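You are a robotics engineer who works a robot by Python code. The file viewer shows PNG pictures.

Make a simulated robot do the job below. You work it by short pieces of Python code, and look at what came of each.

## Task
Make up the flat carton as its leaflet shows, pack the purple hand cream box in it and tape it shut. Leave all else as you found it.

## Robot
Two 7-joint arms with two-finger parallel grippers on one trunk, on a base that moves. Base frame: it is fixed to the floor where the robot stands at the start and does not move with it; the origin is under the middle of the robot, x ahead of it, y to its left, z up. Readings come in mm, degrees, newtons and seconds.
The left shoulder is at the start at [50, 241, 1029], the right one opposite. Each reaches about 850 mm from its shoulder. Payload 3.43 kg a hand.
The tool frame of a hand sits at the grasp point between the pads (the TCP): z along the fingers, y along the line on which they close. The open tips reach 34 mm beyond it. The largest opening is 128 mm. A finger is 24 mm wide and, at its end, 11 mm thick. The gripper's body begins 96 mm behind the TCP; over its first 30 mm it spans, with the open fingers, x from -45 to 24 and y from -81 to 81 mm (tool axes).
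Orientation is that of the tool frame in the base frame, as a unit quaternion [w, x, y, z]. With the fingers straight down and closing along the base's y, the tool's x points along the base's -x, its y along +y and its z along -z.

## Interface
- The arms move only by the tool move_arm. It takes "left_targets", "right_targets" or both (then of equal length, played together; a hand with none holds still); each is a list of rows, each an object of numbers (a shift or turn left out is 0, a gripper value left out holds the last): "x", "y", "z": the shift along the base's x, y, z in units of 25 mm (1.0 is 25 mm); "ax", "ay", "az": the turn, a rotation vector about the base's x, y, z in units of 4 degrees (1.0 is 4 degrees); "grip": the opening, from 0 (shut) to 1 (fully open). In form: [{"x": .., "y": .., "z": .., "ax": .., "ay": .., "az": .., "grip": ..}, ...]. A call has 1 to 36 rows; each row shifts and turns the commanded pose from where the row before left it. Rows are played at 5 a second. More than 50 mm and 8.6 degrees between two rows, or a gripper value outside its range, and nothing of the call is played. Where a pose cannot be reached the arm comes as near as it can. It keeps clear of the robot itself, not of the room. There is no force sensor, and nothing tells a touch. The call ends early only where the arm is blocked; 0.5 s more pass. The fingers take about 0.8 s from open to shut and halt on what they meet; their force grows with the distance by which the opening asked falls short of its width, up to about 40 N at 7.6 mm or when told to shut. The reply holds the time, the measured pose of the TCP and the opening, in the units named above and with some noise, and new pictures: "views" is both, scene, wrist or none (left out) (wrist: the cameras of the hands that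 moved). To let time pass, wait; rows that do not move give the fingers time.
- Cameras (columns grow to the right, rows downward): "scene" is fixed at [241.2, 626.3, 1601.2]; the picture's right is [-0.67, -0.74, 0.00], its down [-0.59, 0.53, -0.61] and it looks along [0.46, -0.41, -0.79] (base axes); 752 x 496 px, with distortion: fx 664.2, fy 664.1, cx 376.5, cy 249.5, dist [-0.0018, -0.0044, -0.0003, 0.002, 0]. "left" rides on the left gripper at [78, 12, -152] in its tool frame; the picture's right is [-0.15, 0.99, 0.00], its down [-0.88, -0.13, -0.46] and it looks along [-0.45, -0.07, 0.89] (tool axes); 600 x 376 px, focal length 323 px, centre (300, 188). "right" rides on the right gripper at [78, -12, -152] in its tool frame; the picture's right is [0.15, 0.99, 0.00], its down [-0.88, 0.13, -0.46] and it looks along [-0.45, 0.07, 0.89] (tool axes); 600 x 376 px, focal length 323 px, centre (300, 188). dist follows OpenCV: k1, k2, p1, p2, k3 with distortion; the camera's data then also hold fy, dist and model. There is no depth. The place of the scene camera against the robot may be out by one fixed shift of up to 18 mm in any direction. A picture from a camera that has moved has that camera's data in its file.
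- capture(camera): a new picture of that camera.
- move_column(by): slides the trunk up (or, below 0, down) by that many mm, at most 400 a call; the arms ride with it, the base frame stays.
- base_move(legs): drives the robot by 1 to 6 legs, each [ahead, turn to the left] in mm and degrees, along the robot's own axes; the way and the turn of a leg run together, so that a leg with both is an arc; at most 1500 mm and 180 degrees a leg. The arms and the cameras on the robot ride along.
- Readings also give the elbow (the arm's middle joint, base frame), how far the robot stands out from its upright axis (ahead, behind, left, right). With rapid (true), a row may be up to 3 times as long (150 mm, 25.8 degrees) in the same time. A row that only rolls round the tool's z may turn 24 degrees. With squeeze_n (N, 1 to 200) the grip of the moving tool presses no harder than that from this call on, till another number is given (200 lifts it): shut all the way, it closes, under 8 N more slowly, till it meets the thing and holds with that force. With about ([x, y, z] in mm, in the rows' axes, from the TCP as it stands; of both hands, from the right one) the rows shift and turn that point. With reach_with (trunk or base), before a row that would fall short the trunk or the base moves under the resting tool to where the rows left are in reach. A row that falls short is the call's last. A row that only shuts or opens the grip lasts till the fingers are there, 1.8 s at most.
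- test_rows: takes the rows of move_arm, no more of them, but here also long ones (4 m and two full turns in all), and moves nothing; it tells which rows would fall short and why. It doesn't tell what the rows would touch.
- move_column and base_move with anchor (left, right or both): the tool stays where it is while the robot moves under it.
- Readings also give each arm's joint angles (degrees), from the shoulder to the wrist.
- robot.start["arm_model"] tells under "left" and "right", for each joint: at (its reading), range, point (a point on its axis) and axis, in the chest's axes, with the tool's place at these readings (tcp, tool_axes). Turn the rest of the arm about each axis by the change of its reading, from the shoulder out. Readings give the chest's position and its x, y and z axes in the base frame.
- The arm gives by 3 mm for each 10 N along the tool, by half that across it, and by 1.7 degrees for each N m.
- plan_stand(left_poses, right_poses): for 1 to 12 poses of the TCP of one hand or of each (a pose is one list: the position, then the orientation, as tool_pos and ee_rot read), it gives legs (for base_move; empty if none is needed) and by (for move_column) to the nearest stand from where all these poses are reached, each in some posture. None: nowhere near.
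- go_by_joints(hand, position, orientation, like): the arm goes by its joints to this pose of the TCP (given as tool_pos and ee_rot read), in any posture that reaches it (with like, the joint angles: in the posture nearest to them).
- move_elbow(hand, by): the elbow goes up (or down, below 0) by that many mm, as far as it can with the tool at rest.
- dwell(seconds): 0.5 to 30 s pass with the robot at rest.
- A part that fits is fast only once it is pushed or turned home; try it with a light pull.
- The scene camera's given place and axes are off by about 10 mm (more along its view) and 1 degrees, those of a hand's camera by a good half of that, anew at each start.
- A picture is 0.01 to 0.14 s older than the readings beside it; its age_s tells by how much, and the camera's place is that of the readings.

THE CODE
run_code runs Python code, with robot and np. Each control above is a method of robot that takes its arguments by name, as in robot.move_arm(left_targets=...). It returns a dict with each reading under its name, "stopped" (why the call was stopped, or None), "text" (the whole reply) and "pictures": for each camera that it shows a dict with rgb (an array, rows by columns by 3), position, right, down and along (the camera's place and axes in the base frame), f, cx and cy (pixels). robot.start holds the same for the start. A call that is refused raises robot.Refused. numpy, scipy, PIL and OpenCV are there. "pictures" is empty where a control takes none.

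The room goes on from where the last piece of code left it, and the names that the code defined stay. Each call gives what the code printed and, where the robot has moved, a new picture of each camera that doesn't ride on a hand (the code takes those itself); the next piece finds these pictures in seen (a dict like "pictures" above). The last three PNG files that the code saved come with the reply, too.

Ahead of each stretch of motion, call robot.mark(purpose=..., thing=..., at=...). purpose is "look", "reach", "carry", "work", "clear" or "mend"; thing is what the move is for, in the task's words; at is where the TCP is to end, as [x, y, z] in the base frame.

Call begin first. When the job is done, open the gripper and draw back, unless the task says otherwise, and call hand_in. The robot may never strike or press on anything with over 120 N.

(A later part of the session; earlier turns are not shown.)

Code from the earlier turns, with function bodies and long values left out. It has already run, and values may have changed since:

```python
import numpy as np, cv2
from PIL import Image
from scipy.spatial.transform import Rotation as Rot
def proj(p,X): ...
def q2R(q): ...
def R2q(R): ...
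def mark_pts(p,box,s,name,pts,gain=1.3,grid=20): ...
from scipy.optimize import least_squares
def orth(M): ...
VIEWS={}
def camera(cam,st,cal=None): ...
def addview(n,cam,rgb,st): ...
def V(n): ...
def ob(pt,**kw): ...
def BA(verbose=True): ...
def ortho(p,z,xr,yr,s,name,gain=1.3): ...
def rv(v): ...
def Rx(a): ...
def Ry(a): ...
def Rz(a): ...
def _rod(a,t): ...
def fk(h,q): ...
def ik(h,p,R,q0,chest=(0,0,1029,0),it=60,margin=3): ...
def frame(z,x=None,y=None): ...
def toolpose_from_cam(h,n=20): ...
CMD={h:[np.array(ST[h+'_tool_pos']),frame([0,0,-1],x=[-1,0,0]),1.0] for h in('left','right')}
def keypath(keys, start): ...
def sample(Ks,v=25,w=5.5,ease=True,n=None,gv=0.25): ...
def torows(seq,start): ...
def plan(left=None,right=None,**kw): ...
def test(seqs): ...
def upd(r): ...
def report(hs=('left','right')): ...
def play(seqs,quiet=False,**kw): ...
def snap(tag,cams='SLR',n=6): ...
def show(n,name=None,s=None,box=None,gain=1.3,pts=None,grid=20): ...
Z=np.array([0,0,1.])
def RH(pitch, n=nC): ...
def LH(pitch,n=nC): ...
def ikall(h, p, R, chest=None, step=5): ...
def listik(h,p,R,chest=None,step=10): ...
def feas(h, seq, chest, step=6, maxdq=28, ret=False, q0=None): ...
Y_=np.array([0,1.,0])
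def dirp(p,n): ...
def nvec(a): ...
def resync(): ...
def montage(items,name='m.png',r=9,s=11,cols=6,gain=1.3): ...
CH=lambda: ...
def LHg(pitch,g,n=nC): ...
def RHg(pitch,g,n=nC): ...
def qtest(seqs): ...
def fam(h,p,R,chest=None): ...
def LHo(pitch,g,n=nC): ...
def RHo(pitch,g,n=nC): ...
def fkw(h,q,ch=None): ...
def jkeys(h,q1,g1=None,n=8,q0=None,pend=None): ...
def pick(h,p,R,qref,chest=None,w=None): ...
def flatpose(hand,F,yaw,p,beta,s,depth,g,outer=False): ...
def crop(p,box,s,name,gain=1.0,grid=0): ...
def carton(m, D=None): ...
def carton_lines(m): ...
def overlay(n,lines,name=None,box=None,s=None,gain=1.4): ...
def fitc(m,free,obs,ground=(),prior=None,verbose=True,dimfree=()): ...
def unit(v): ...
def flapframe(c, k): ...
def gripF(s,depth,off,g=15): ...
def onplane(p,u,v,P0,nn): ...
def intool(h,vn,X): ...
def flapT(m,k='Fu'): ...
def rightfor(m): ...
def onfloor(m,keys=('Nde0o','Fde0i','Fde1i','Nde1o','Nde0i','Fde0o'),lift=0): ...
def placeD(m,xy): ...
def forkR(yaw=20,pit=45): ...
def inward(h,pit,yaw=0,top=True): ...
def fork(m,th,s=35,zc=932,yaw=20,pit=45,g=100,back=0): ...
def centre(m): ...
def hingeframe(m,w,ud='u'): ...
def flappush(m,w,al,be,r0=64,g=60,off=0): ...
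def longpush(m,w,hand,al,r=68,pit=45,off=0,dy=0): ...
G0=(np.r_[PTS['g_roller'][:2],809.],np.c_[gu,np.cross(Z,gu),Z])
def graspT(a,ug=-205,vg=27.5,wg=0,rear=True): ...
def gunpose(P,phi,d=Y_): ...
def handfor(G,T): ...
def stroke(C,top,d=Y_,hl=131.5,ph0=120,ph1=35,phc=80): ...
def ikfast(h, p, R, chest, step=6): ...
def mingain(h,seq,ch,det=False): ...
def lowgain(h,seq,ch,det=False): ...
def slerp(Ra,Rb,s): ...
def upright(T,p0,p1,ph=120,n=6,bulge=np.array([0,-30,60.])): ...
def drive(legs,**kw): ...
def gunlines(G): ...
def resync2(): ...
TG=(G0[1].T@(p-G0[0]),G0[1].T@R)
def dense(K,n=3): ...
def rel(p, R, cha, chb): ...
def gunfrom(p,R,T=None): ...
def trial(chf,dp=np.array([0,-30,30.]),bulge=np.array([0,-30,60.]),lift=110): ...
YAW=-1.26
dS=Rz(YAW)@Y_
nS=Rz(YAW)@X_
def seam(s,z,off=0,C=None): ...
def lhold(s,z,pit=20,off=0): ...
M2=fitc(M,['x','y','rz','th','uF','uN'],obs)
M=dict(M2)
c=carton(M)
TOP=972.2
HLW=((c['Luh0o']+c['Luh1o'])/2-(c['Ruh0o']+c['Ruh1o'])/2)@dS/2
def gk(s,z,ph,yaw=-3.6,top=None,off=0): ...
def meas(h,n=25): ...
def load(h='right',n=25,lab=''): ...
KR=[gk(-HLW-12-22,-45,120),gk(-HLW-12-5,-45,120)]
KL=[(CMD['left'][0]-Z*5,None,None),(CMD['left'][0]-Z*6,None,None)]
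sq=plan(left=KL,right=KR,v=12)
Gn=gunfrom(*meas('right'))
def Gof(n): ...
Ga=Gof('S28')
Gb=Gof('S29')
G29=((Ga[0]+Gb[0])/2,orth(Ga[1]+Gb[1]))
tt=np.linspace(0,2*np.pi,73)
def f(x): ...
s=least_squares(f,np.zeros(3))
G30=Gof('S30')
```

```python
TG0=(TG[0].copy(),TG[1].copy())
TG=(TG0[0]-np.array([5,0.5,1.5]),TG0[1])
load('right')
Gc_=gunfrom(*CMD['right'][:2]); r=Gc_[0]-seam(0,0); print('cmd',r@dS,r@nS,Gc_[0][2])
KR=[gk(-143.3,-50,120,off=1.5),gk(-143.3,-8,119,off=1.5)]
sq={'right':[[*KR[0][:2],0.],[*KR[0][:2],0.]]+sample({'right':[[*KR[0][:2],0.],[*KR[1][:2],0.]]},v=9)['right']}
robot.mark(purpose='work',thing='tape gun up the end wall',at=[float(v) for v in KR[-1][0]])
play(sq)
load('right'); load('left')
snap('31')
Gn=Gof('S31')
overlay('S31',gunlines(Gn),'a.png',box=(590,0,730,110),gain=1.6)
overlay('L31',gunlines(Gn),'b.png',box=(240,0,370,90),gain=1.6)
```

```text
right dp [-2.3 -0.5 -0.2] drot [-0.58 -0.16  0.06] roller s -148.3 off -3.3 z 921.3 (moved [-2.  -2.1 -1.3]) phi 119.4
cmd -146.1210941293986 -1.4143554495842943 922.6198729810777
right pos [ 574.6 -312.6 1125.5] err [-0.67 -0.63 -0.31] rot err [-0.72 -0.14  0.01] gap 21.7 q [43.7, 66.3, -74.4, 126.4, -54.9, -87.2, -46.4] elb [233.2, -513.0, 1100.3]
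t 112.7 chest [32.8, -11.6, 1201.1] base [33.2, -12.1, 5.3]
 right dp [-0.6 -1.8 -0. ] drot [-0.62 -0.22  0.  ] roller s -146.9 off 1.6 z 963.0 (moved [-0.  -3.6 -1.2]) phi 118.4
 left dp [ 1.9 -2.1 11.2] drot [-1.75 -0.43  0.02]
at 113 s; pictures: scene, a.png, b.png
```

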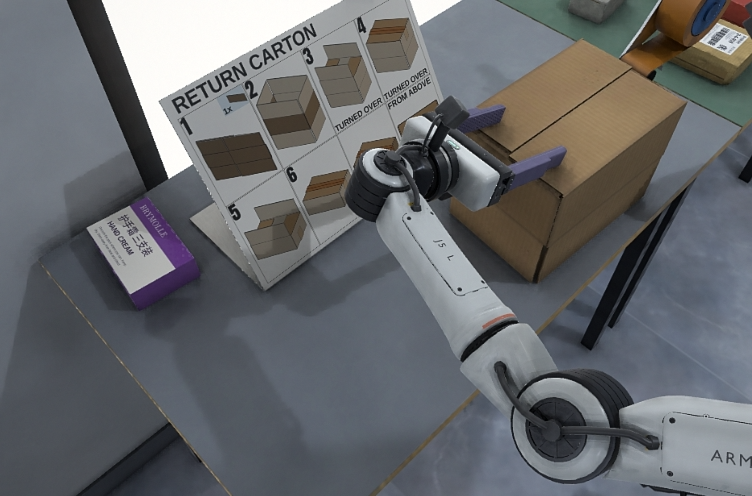

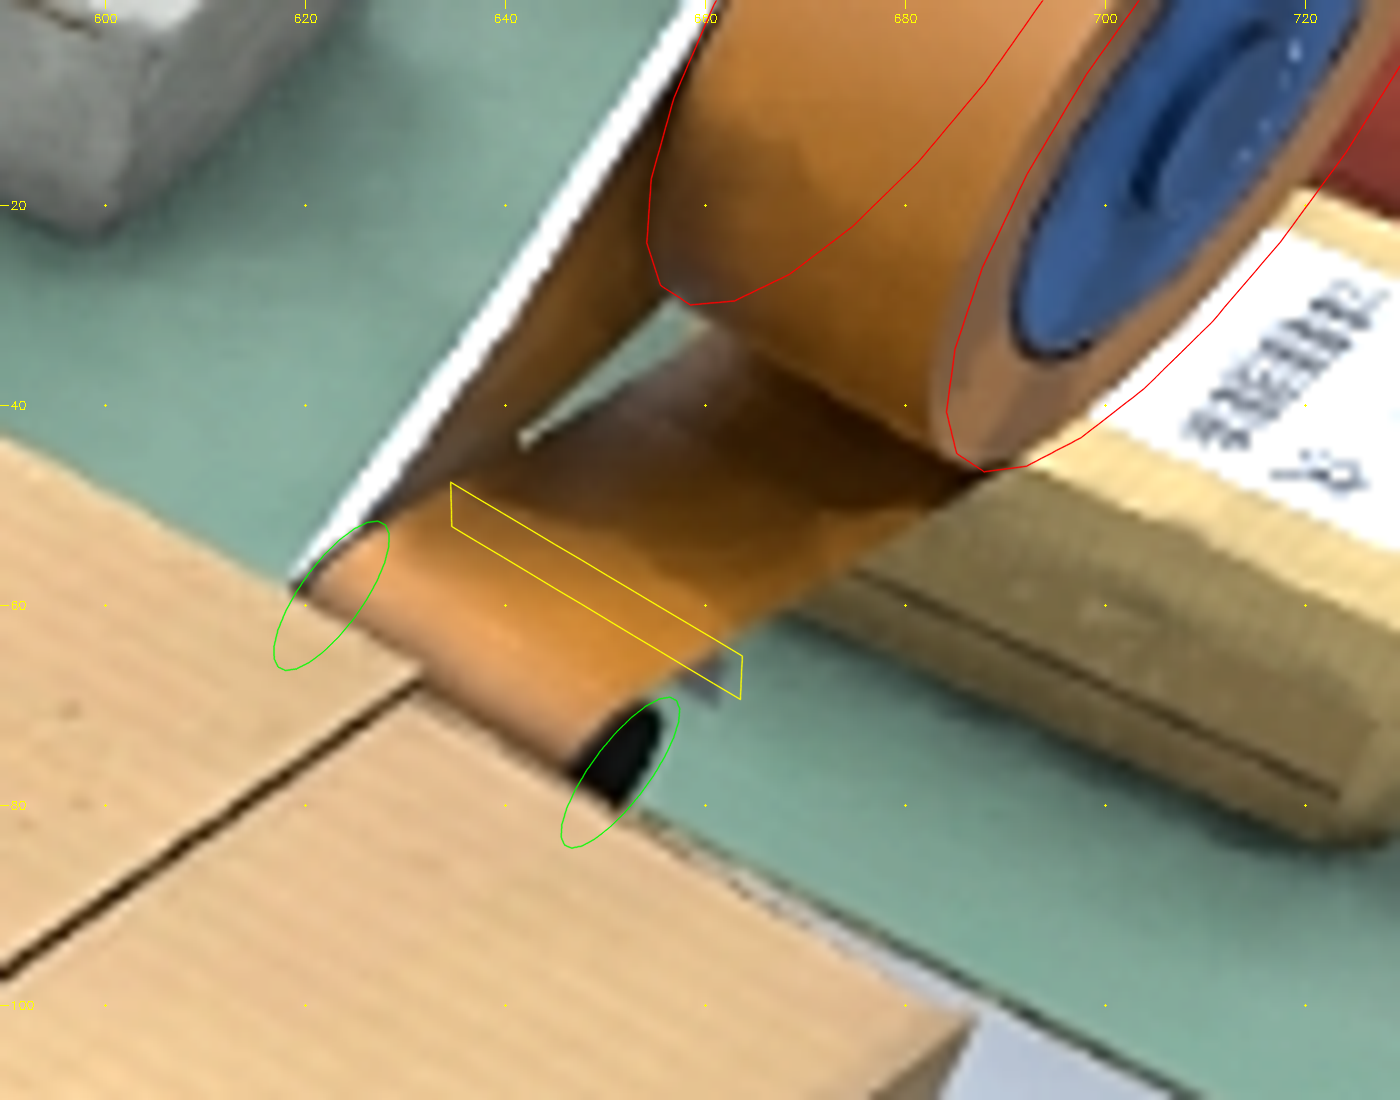

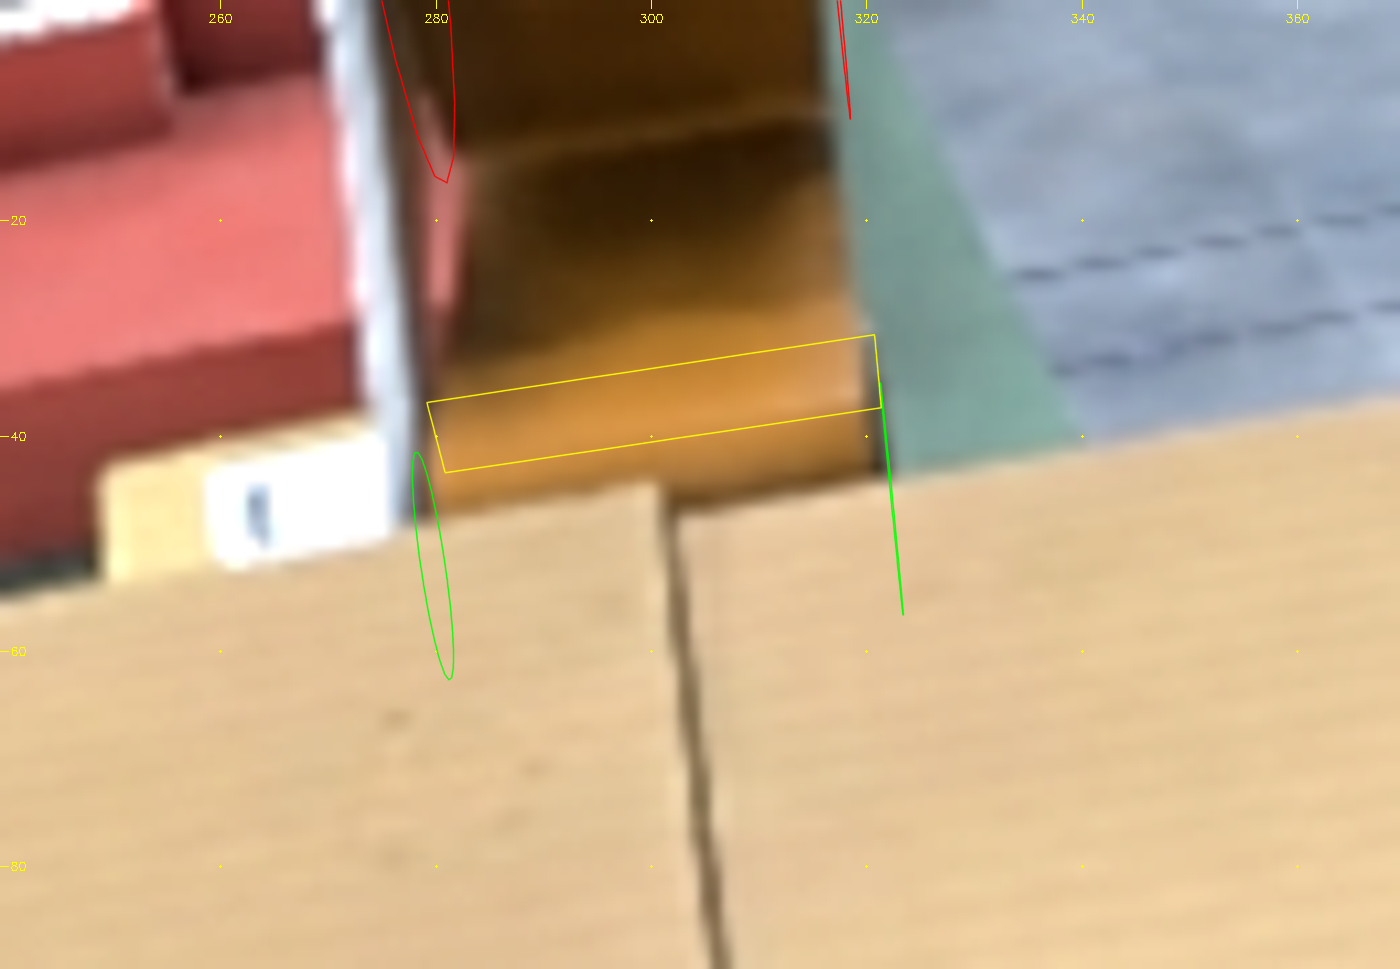

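```python
KR=[gk(-142.5,-1,118,off=1.5),gk(-139,6,116,off=1.5),gk(-132,10.2,113,off=1.2),gk(-118,10.2,108,yaw=-2.5,off=0.8),gk(-60,10,97,yaw=YAW,off=0.5)]
def seqk(K,ns,h='right'):
    out=[]; a=CMD[h]
    for k,n in zip(K,ns):
        g=a[2] if k[2] is None else k[2]
        if h=='right' and HOLDGUN:
            Ga=gunfrom(a[0],a[1]); Gb=gunfrom(k[0],k[1])
            for i in range(1,n+1):
                s=i/n; p,R=handfor((Ga[0]+(Gb[0]-Ga[0])*s,slerp(Ga[1],Gb[1],s)),TG); out.append([p,R,a[2]+(g-a[2])*s])
        else:
            for i in range(1,n+1):
                s=i/n; out.append([a[0]+(k[0]-a[0])*s,slerp(a[1],k[1],s),a[2]+(g-a[2])*s])
        a=[k[0],k[1],g]
    return out
HOLDGUN=True
sq={'right':seqk(KR,[1,1,1,2,5])}
robot.mark(purpose='work',thing='tape gun along the seam',at=[float(v) for v in KR[-1][0]])
play(sq)
load('right'); load('left')
snap('32')
Gn=Gof('S32')
overlay('S32',gunlines(Gn),'a.png',box=(550,0,700,120),gain=1.5)
overlay('L32',gunlines(Gn),'b.png',box=(220,0,390,120),gain=1.5)
```

```text
right pos [ 581.1 -157.8 1177.4] err [-1.39  2.36  0.44] rot err [ 0.5  -0.29  0.23] gap 21.7 q [54.9, 46.2, -78.8, 126.2, -53.7, -86.0, -82.6] elb [312.0, -438.3, 1072.5]
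t 115.1 chest [31.5, -9.8, 1201.1] base [33.2, -12.1, 5.3]
 right dp [-3.3 -0.3  1.4] drot [ 0.55 -0.33  0.3 ] roller s -58.4 off -2.0 z 984.2 (moved [-2.5  1.7  2. ]) phi 97.6
 left dp [-0.3 -1.8 11. ] drot [-1.66 -0.2   0.06]
at 115 s; pictures: scene, a.png, b.png
```

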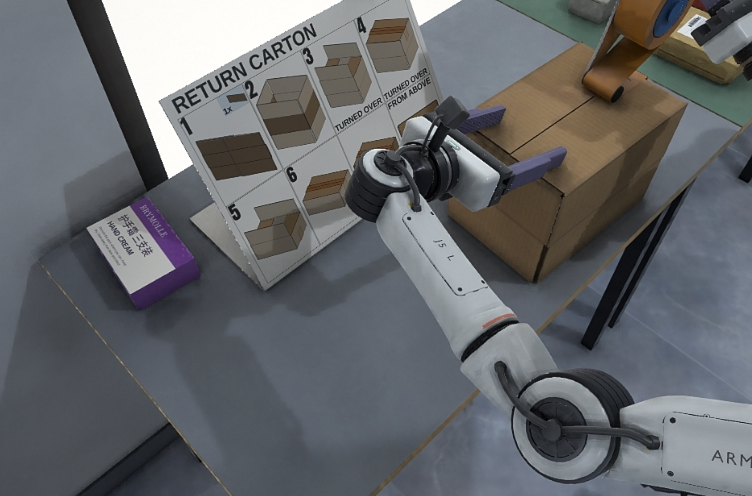

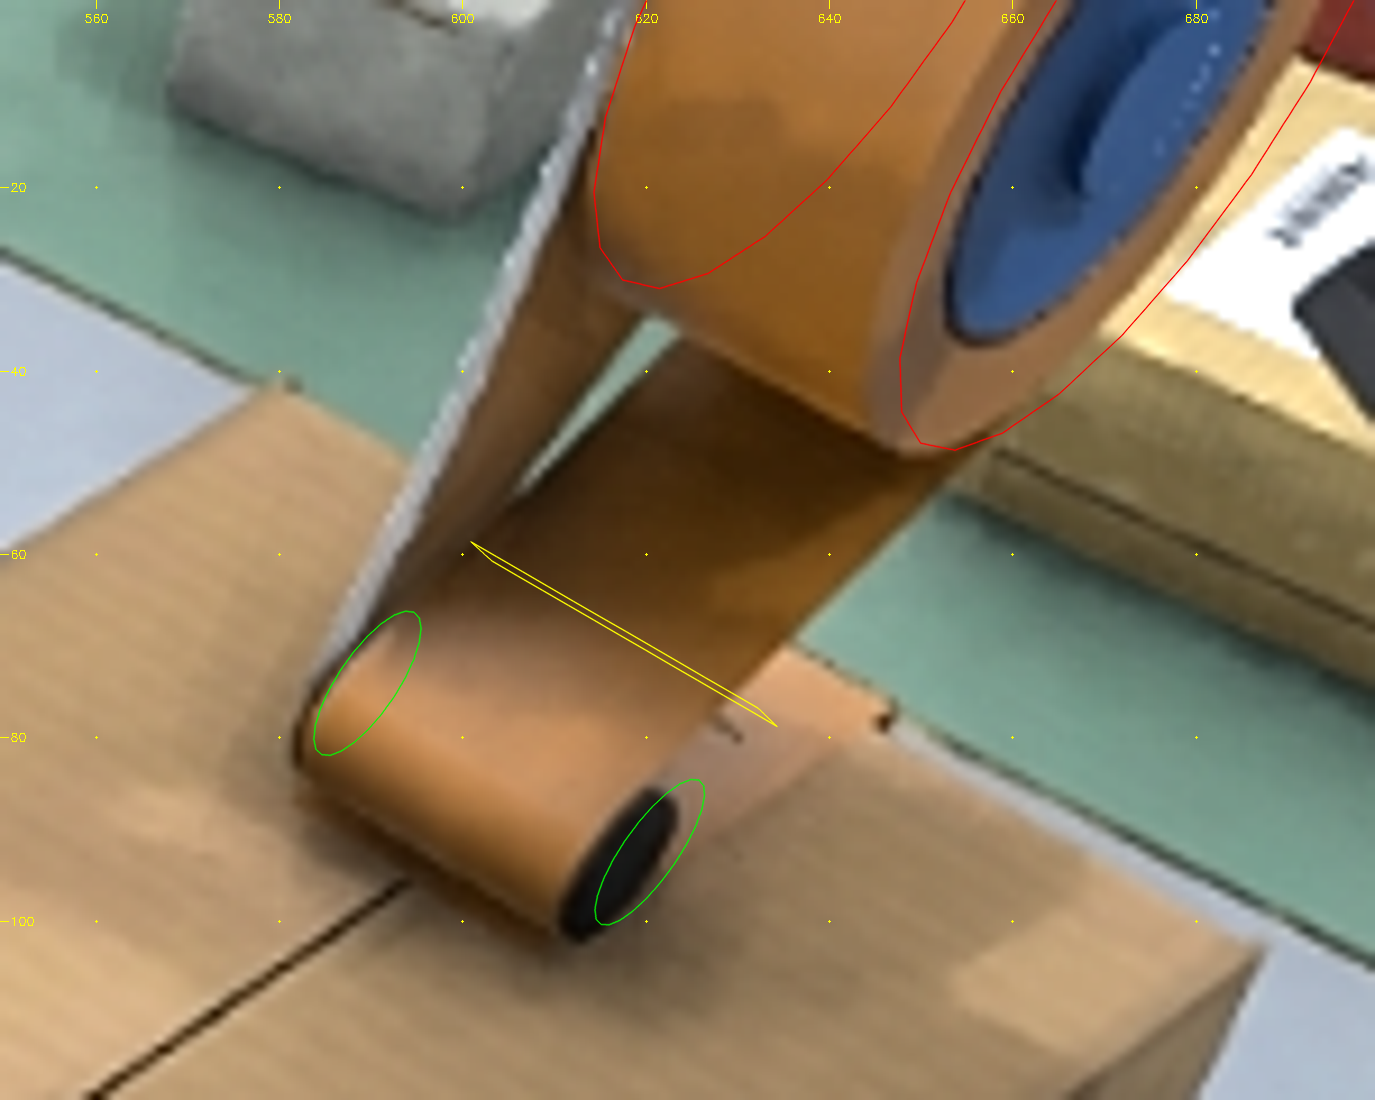

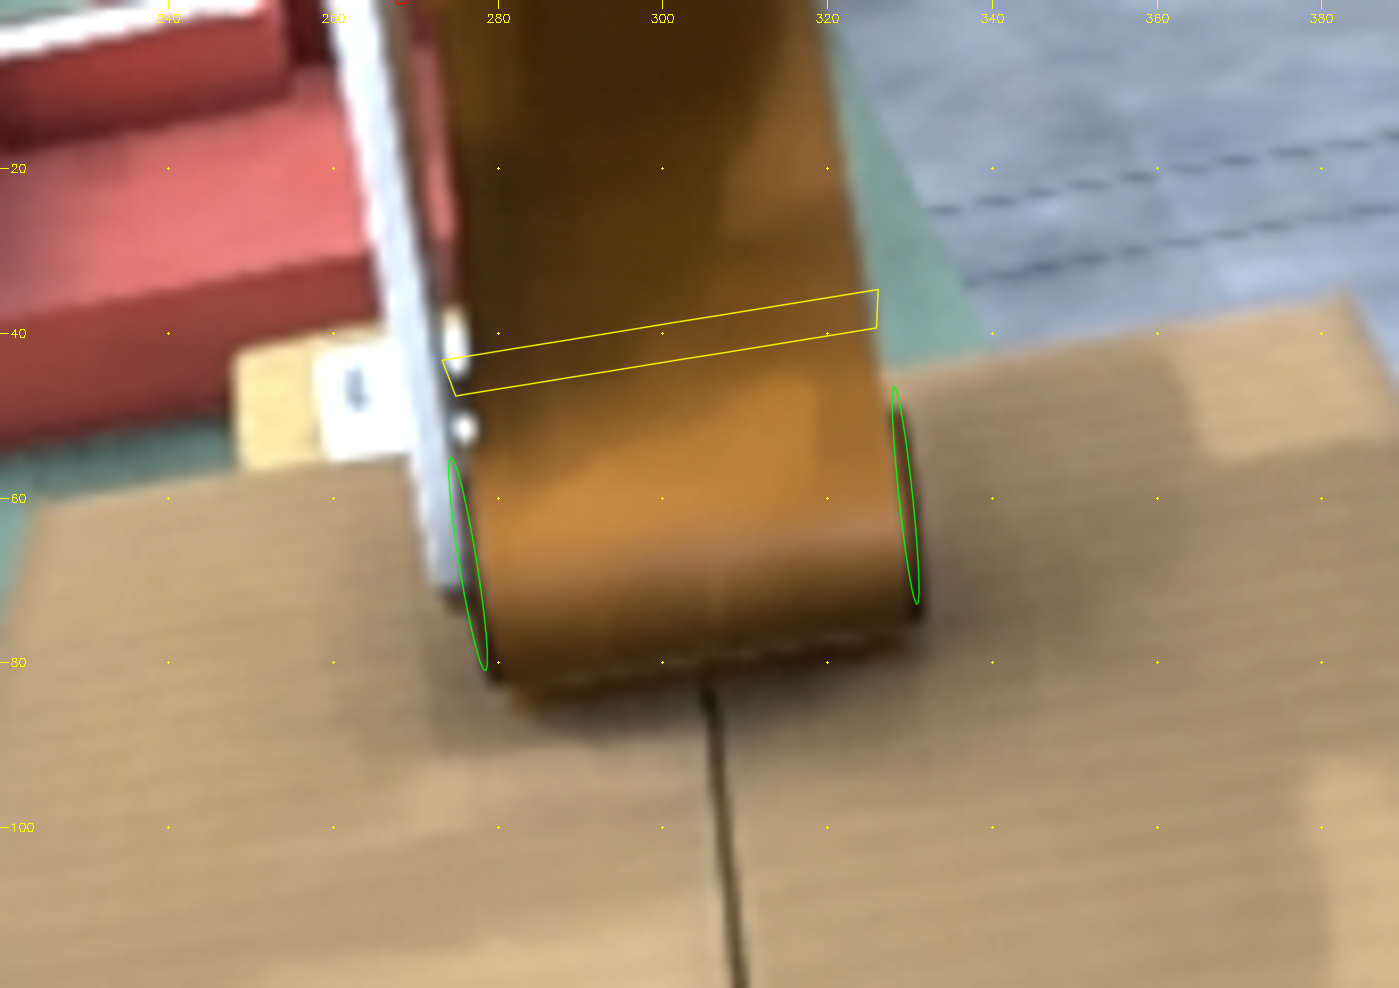

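```python
TG1=(TG[0].copy(),TG[1].copy())
TG=(TG1[0]+np.array([0,3.5,0]),TG1[1])
KR=[gk(-45,9.8,96,yaw=YAW,off=0.5),gk(105,9.8,91,yaw=YAW,off=0.5),gk(122,9.8,89,yaw=-2.5,off=0.5),gk(128,9.4,88,yaw=-3.2,off=0.5)]
sq={'right':seqk(KR,[1,10,2,1])}
test(sq)
robot.mark(purpose='work',thing='tape gun along the seam',at=[float(v) for v in KR[-1][0]])
play(sq)
load('right'); load('left')
snap('33')
Gn=Gof('S33')
overlay('S33',gunlines(Gn),'a.png',box=(440,0,700,220),gain=1.5)
overlay('L33',gunlines(Gn)+carton_lines(M),'b.png',box=(130,0,520,330),gain=1.5)
```

```text
TEST 14 rows: every row is in reach
right pos [ 583.    56.  1184.1] err [-3.47  0.14  2.1 ] rot err [ 0.16 -0.66  0.05] gap 21.7 q [60.7, 6.4, -83.2, 98.7, -55.4, -92.1, -101.6] elb [377.8, -237.0, 1052.9]
t 118.3 chest [31.4, -9.9, 1200.7] base [33.2, -12.1, 5.3]
 right dp [-4.2 -1.   1.6] drot [ 0.17 -0.61 -0.06] roller s 127.5 off -1.6 z 983.4 (moved [-2.1 -0.4  1.8]) phi 88.2
 left dp [-0.4 -1.8 11. ] drot [-1.61 -0.19  0.06]
at 118 s; pictures: scene, a.png, b.png
```

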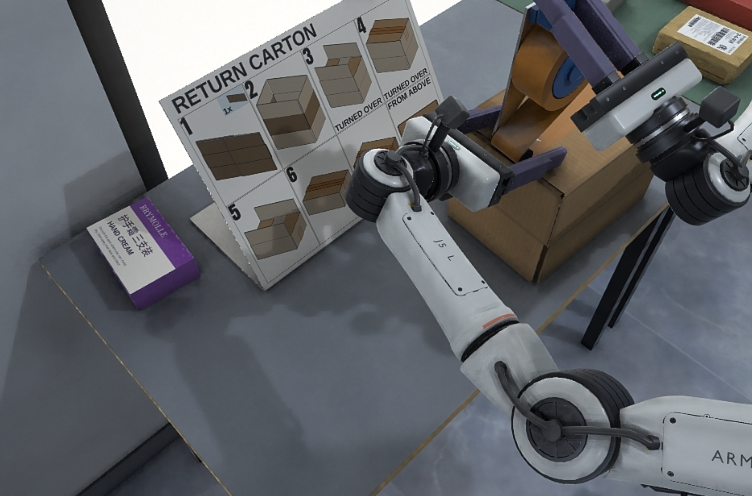

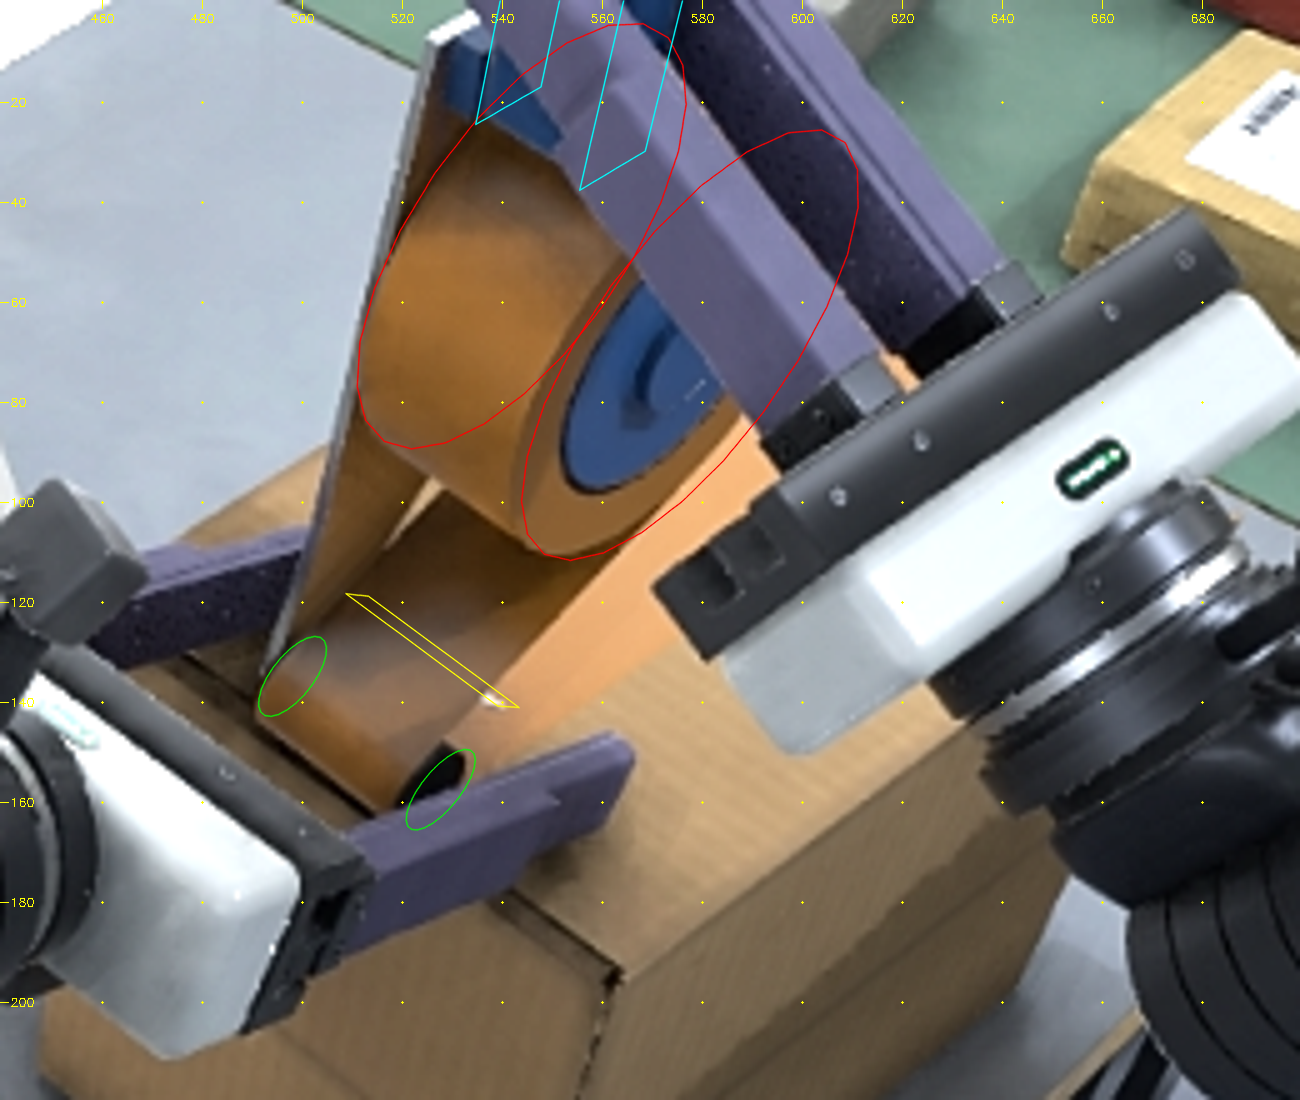

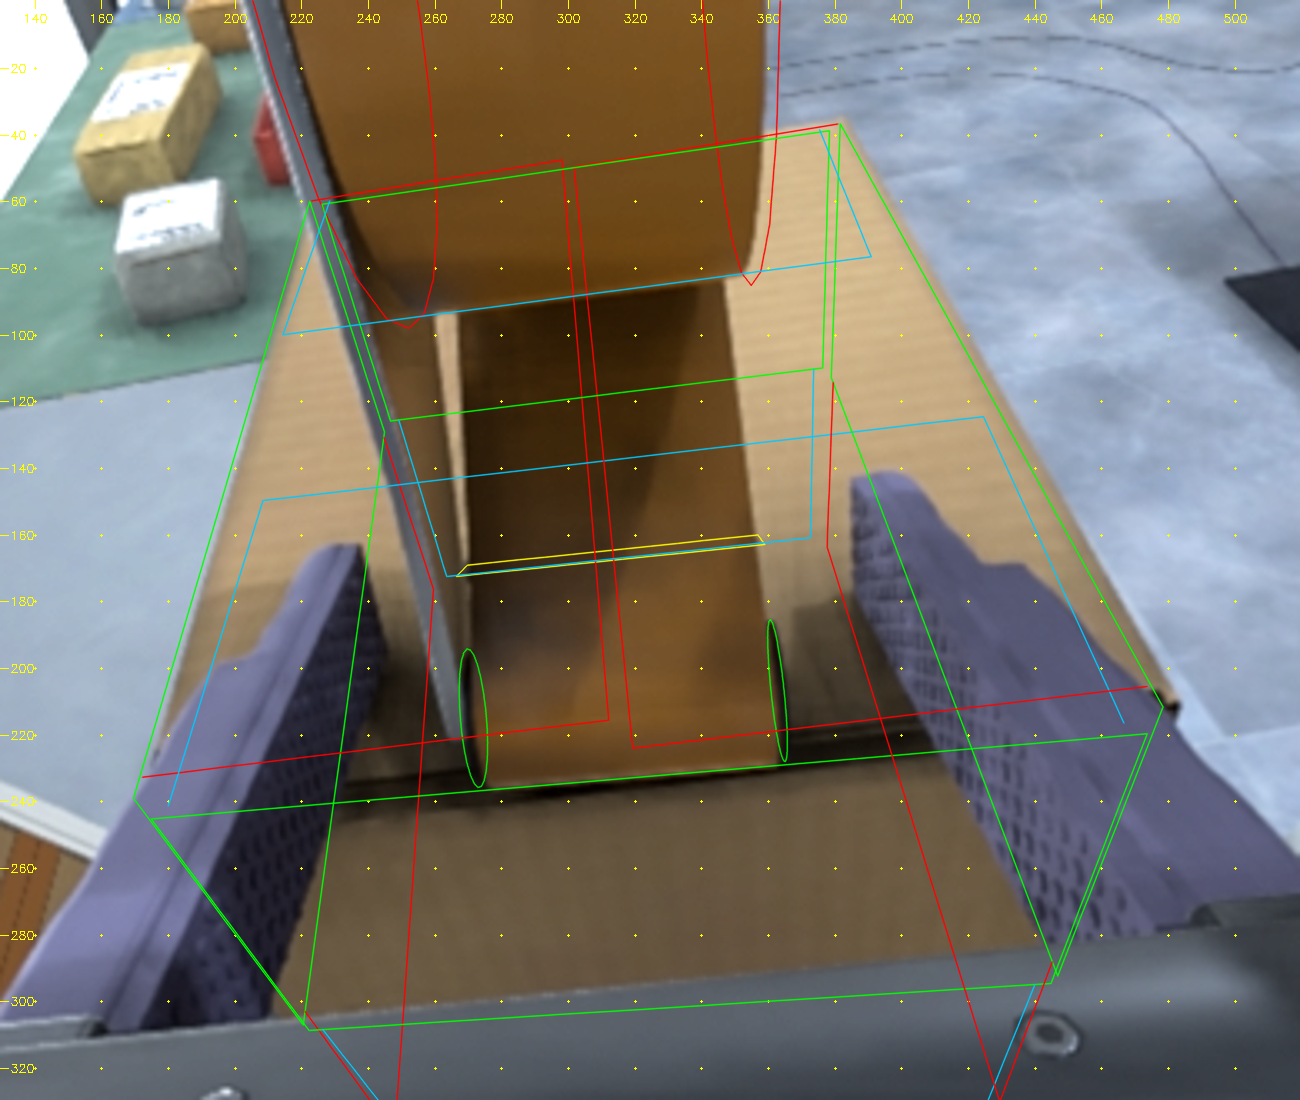

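```python
best=[]
for n in VIEWS:
    if int(n[1:])>25: continue
    p=V(n); d=G0[0]-p['position']; z=d@p['along']
    if z<50: continue
    uv=proj(p,G0[0])[0]; H,W=p['rgb'].shape[:2]
    if 0<uv[0]<W and 0<uv[1]<H: best.append((round(np.linalg.norm(d)/p['f'],2),n,uv.round(),unit(d).round(2)))
for b in sorted(best,key=lambda x:x[0])[:22]: print(b)
```

```text
(np.float64(1.56), 'R16', array([595., 368.]), array([ 0.69, -0.32, -0.65]))
(np.float64(1.56), 'R18', array([587., 291.]), array([ 0.69, -0.42, -0.6 ]))
(np.float64(1.69), 'R15', array([548., 339.]), array([ 0.65, -0.08, -0.76]))
(np.float64(1.74), 'R11', array([437., 342.]), array([ 0.46, -0.51, -0.73]))
(np.float64(1.74), 'R12', array([437., 341.]), array([ 0.46, -0.51, -0.73]))
(np.float64(1.74), 'R13', array([437., 341.]), array([ 0.46, -0.51, -0.73]))
(np.float64(1.74), 'R14', array([437., 341.]), array([ 0.46, -0.51, -0.73]))
(np.float64(1.76), 'R7', array([435., 337.]), array([ 0.46, -0.51, -0.73]))
(np.float64(1.76), 'R8', array([433., 341.]), array([ 0.45, -0.51, -0.73]))
(np.float64(1.76), 'R9', array([434., 339.]), array([ 0.45, -0.51, -0.73]))
(np.float64(1.76), 'R10', array([435., 340.]), array([ 0.45, -0.51, -0.73]))
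(np.float64(1.92), 'L20', array([43., 95.]), array([ 0.61, -0.52, -0.59]))
(np.float64(2.03), 'L17', array([60., 51.]), array([ 0.53, -0.61, -0.59]))
(np.float64(2.08), 'S0', array([497.,  26.]), array([ 0.5 , -0.67, -0.56]))
(np.float64(2.08), 'S1', array([497.,  26.]), array([ 0.5 , -0.67, -0.56]))
(np.float64(2.08), 'S2', array([497.,  26.]), array([ 0.5 , -0.67, -0.56]))
(np.float64(2.08), 'S3', array([497.,  26.]), array([ 0.5 , -0.67, -0.56]))
(np.float64(2.08), 'S4', array([497.,  26.]), array([ 0.5 , -0.67, -0.56]))
(np.float64(2.08), 'S5', array([497.,  26.]), array([ 0.5 , -0.67, -0.56]))
(np.float64(2.08), 'S6', array([497.,  26.]), array([ 0.5 , -0.67, -0.56]))
(np.float64(2.08), 'S7', array([497.,  26.]), array([ 0.5 , -0.67, -0.56]))
(np.float64(2.08), 'S8', array([497.,  26.]), array([ 0.5 , -0.67, -0.56]))
at 118 s; pictures: none, as the robot has not moved
```

```python
def rect(n,G,w,ur=(-180,30),vr=(-30,125),s=4,gain=1.5):
    p=V(n); us=np.arange(ur[0],ur[1],1/s); vs=np.arange(vr[1],vr[0],-1/s); U,Vv=np.meshgrid(us,vs)
    P=G[0]+np.stack([U.ravel(),Vv.ravel(),np.full(U.size,w)],1)@G[1].T
    uv=proj(p,P).astype(np.float32); a=cv2.remap(p['rgb'],uv[:,0].reshape(U.shape),uv[:,1].reshape(U.shape),cv2.INTER_CUBIC)
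    a=np.clip(a*gain,0,255).astype(np.uint8); f=lambda u,v:(int((u-ur[0])*s),int((vr[1]-v)*s))
    cv2.circle(a,f(0,0),12*s,(0,255,0),1); cv2.circle(a,f(-105.2,58),int(54.5*s),(255,0,0),1); cv2.line(a,f(-12.7,24.9),f(-19.2,15.6),(255,255,0),1)
    cv2.putText(a,f'{n} w={w}',(5,15),0,.5,(0,255,0),1); return a
def avgview(names,new):
    VIEWS[new]=dict(VIEWS[names[0]]); VIEWS[new]['rgb']=np.mean([VIEWS[n]['rgb'].astype(float) for n in names],0).astype(np.uint8)
avgview(['S%d'%i for i in range(0,9)],'X1'); avgview(['R11','R12','R13','R14'],'X2')
A=[rect(n,G0,w,s=3) for n,w in (('X1',25),('X2',25),('L20',25),('L25',25),('R18',25),('R15',25))]
Image.fromarray(np.vstack([np.hstack(A[i:i+2]) for i in (0,2,4)])).save('a.png')
show('X1','b.png',box=(480,5,570,95),gain=1.6)
show('L20','c.png',box=(20,70,130,160),gain=1.4)
```

```text
at 118 s; pictures: a.png, b.png, c.png
```

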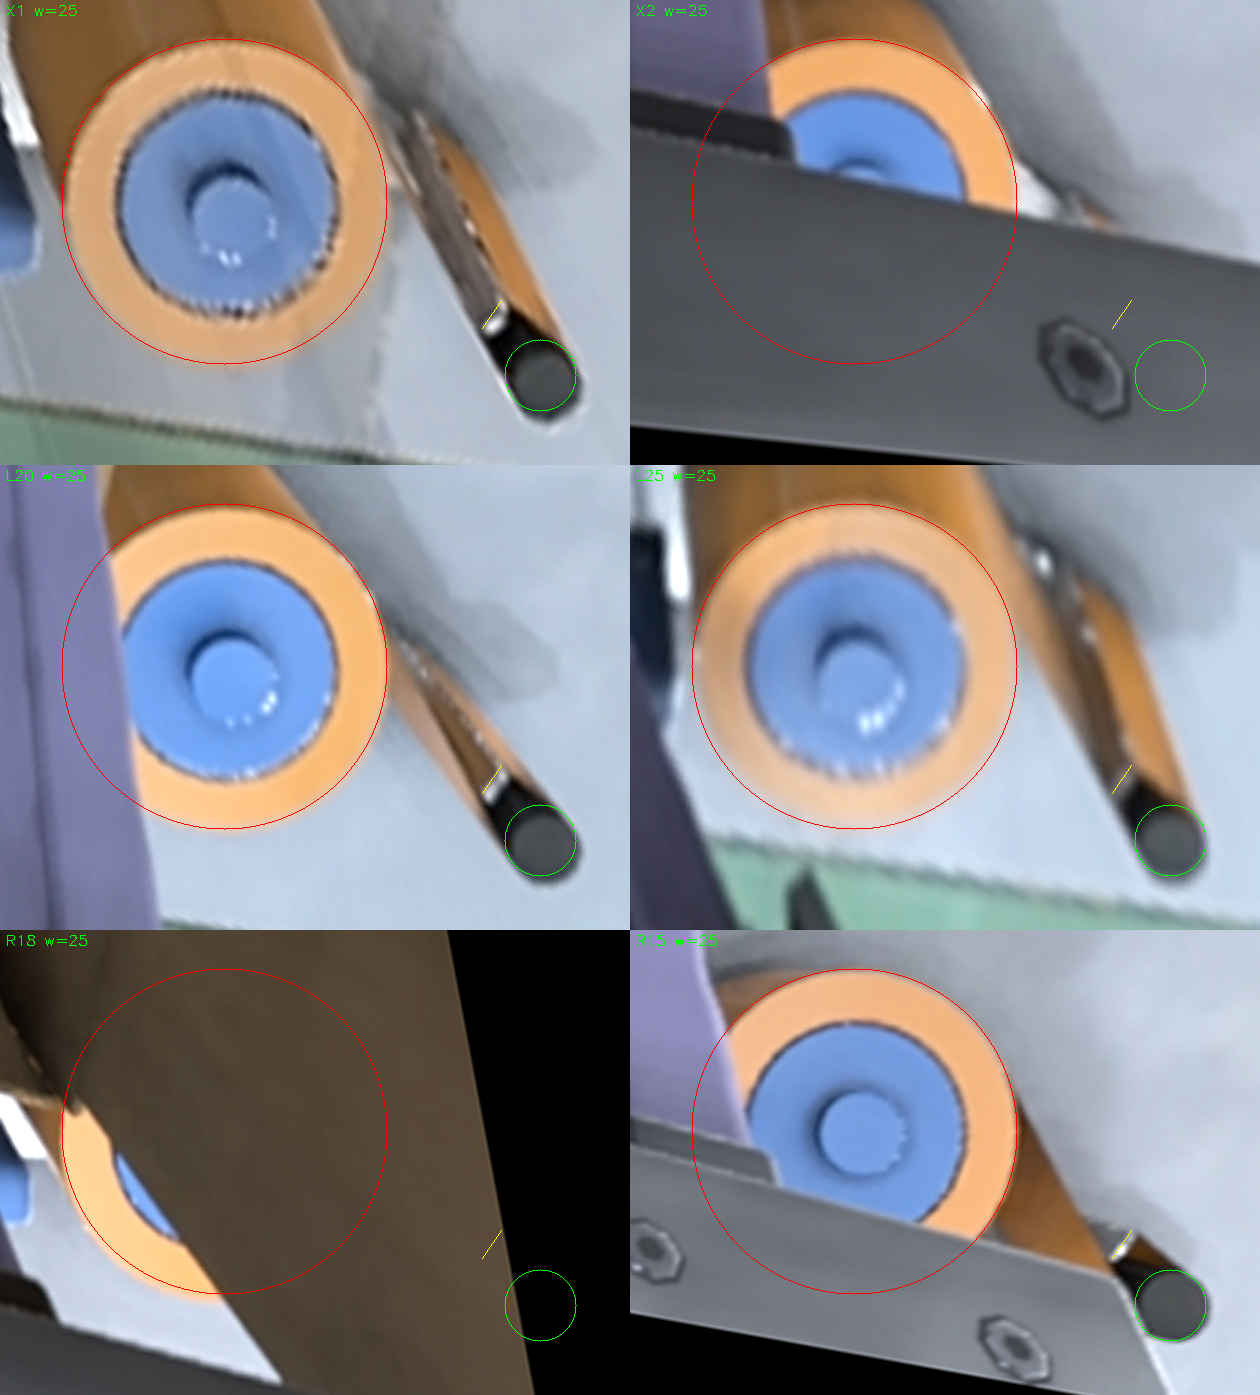

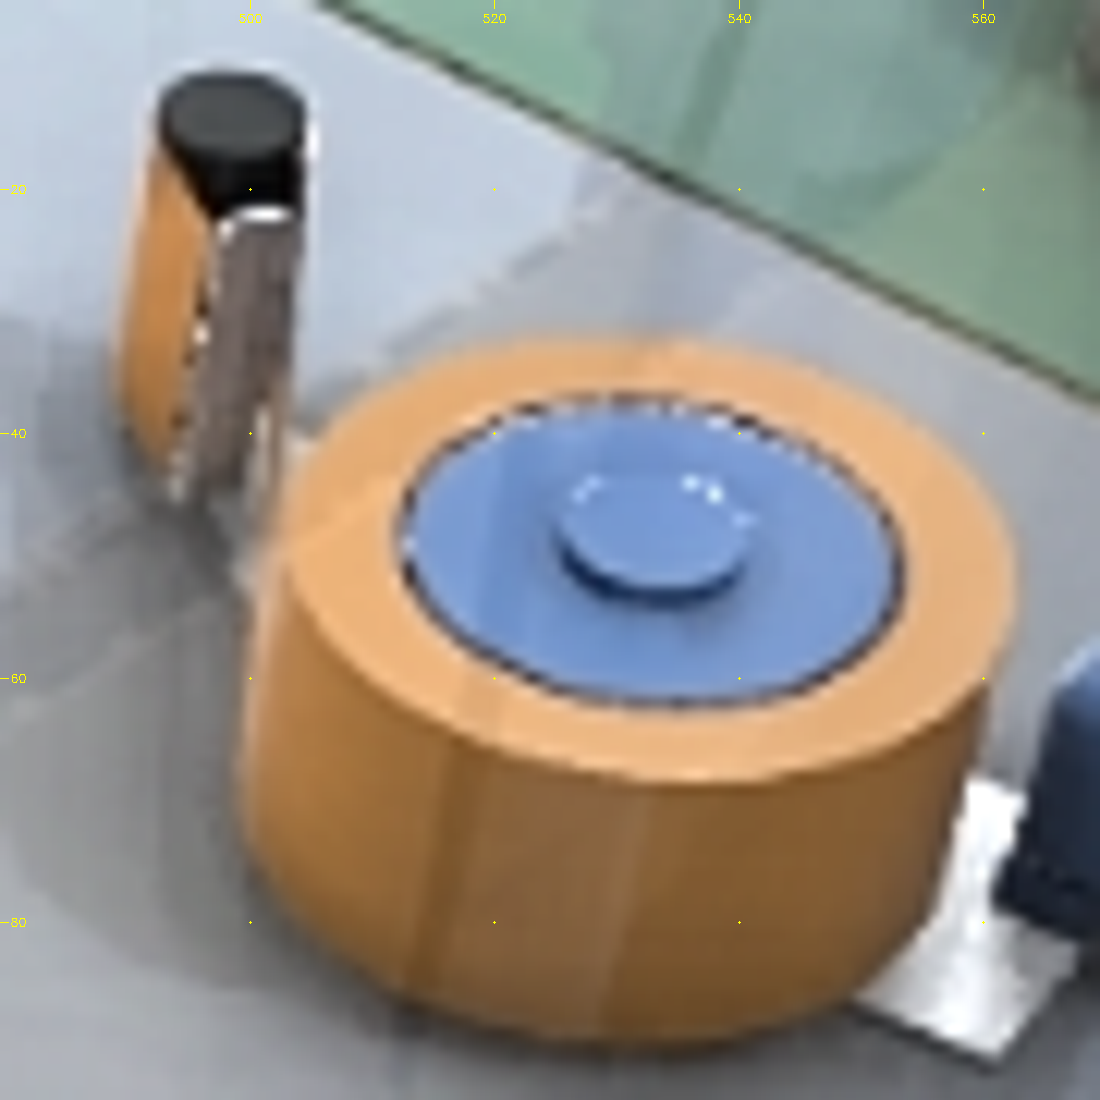

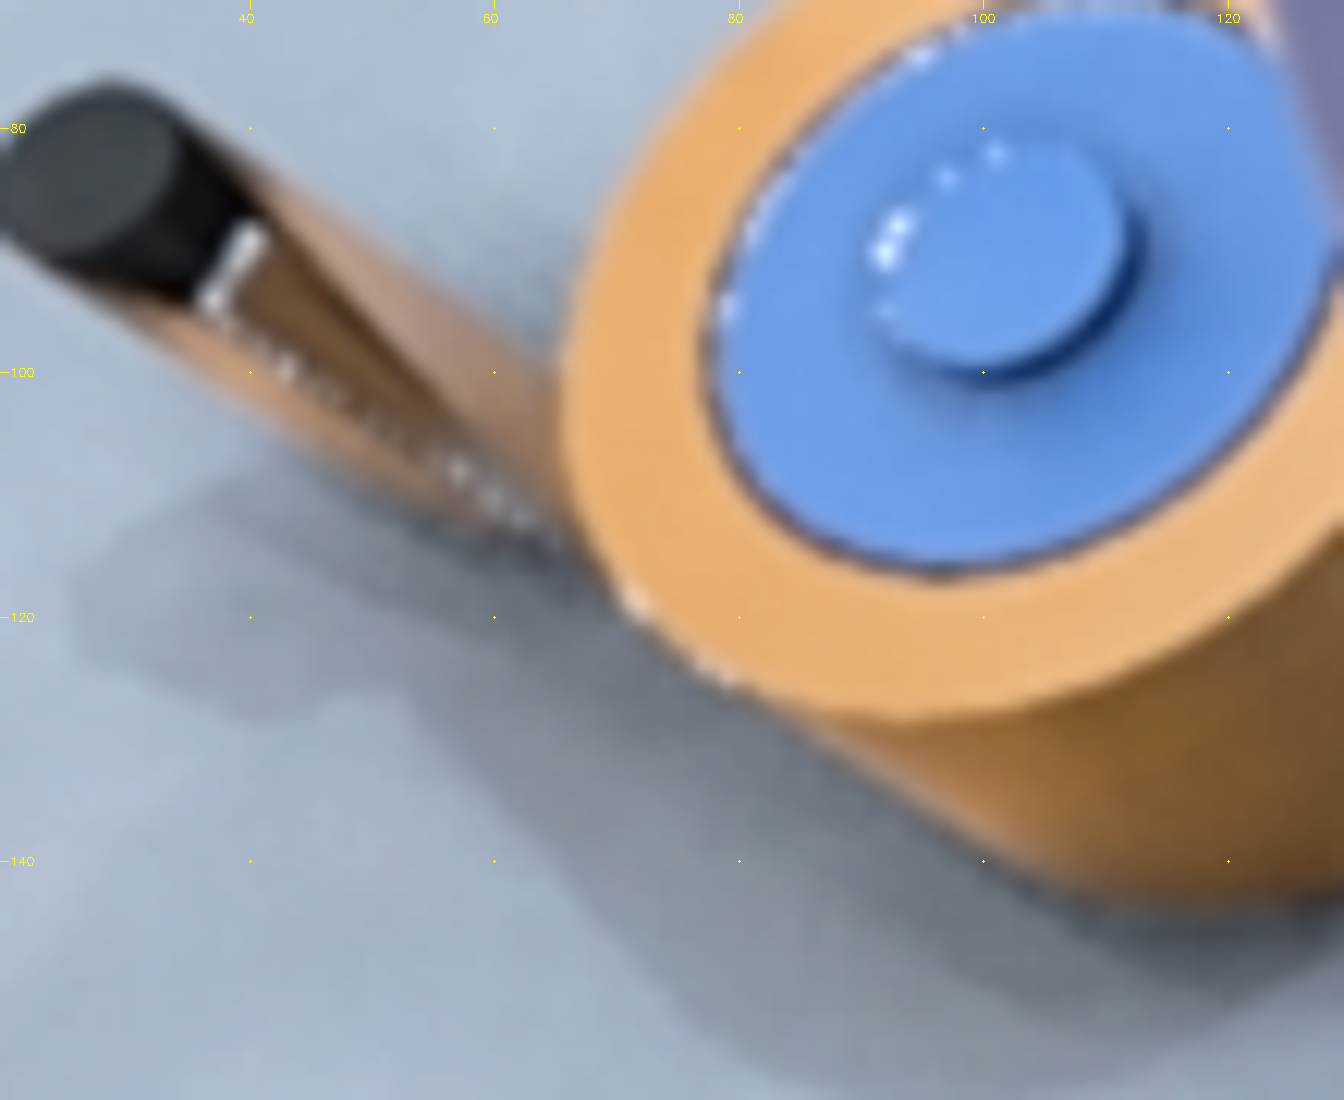

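```python
pL,RL,gL=CMD['left']
Rw=inward('left',10,25); pw=np.array([560,350,945.])
K=[(pL+np.array([0,2,17.]),None,None),(pL+np.array([1,60,24.]),None,None),(np.array([592,220,995.]),slerp(RL,Rw,0.35),None),(pw,Rw,None)]
sq=plan(left=K,v=30,w=6); test(sq)
robot.mark(purpose='clear',thing='carton long flaps',at=[float(v) for v in pw])
play(sq)
load('right')
snap('34')
Gn=Gof('S34')
overlay('S34',gunlines(Gn)+carton_lines(M),'a.png',box=(440,60,660,290),gain=1.5)
overlay('L34',gunlines(Gn)+carton_lines(M),'b.png',gain=1.3)
```

```text
TEST 13 rows: every row is in reach
left pos [560.9 348.9 945.6] err [ 0.9 -1.1  0.6] rot err [-0.03 -0.17 -0.02] gap 91.9 q [34.8, 45.4, -23.2, 54.3, -49.2, 80.5, -94.2] elb [183.5, 462.0, 1026.7]
t 121.9 chest [31.5, -10.7, 1199.7] base [33.2, -12.1, 5.3]
 right dp [-2.8 -1.3  1.8] drot [ 0.25 -0.35  0.2 ] roller s 127.6 off -1.2 z 983.5 (moved [-1.7 -0.4  1.9]) phi 88.3
at 122 s; pictures: scene, a.png, b.png
```

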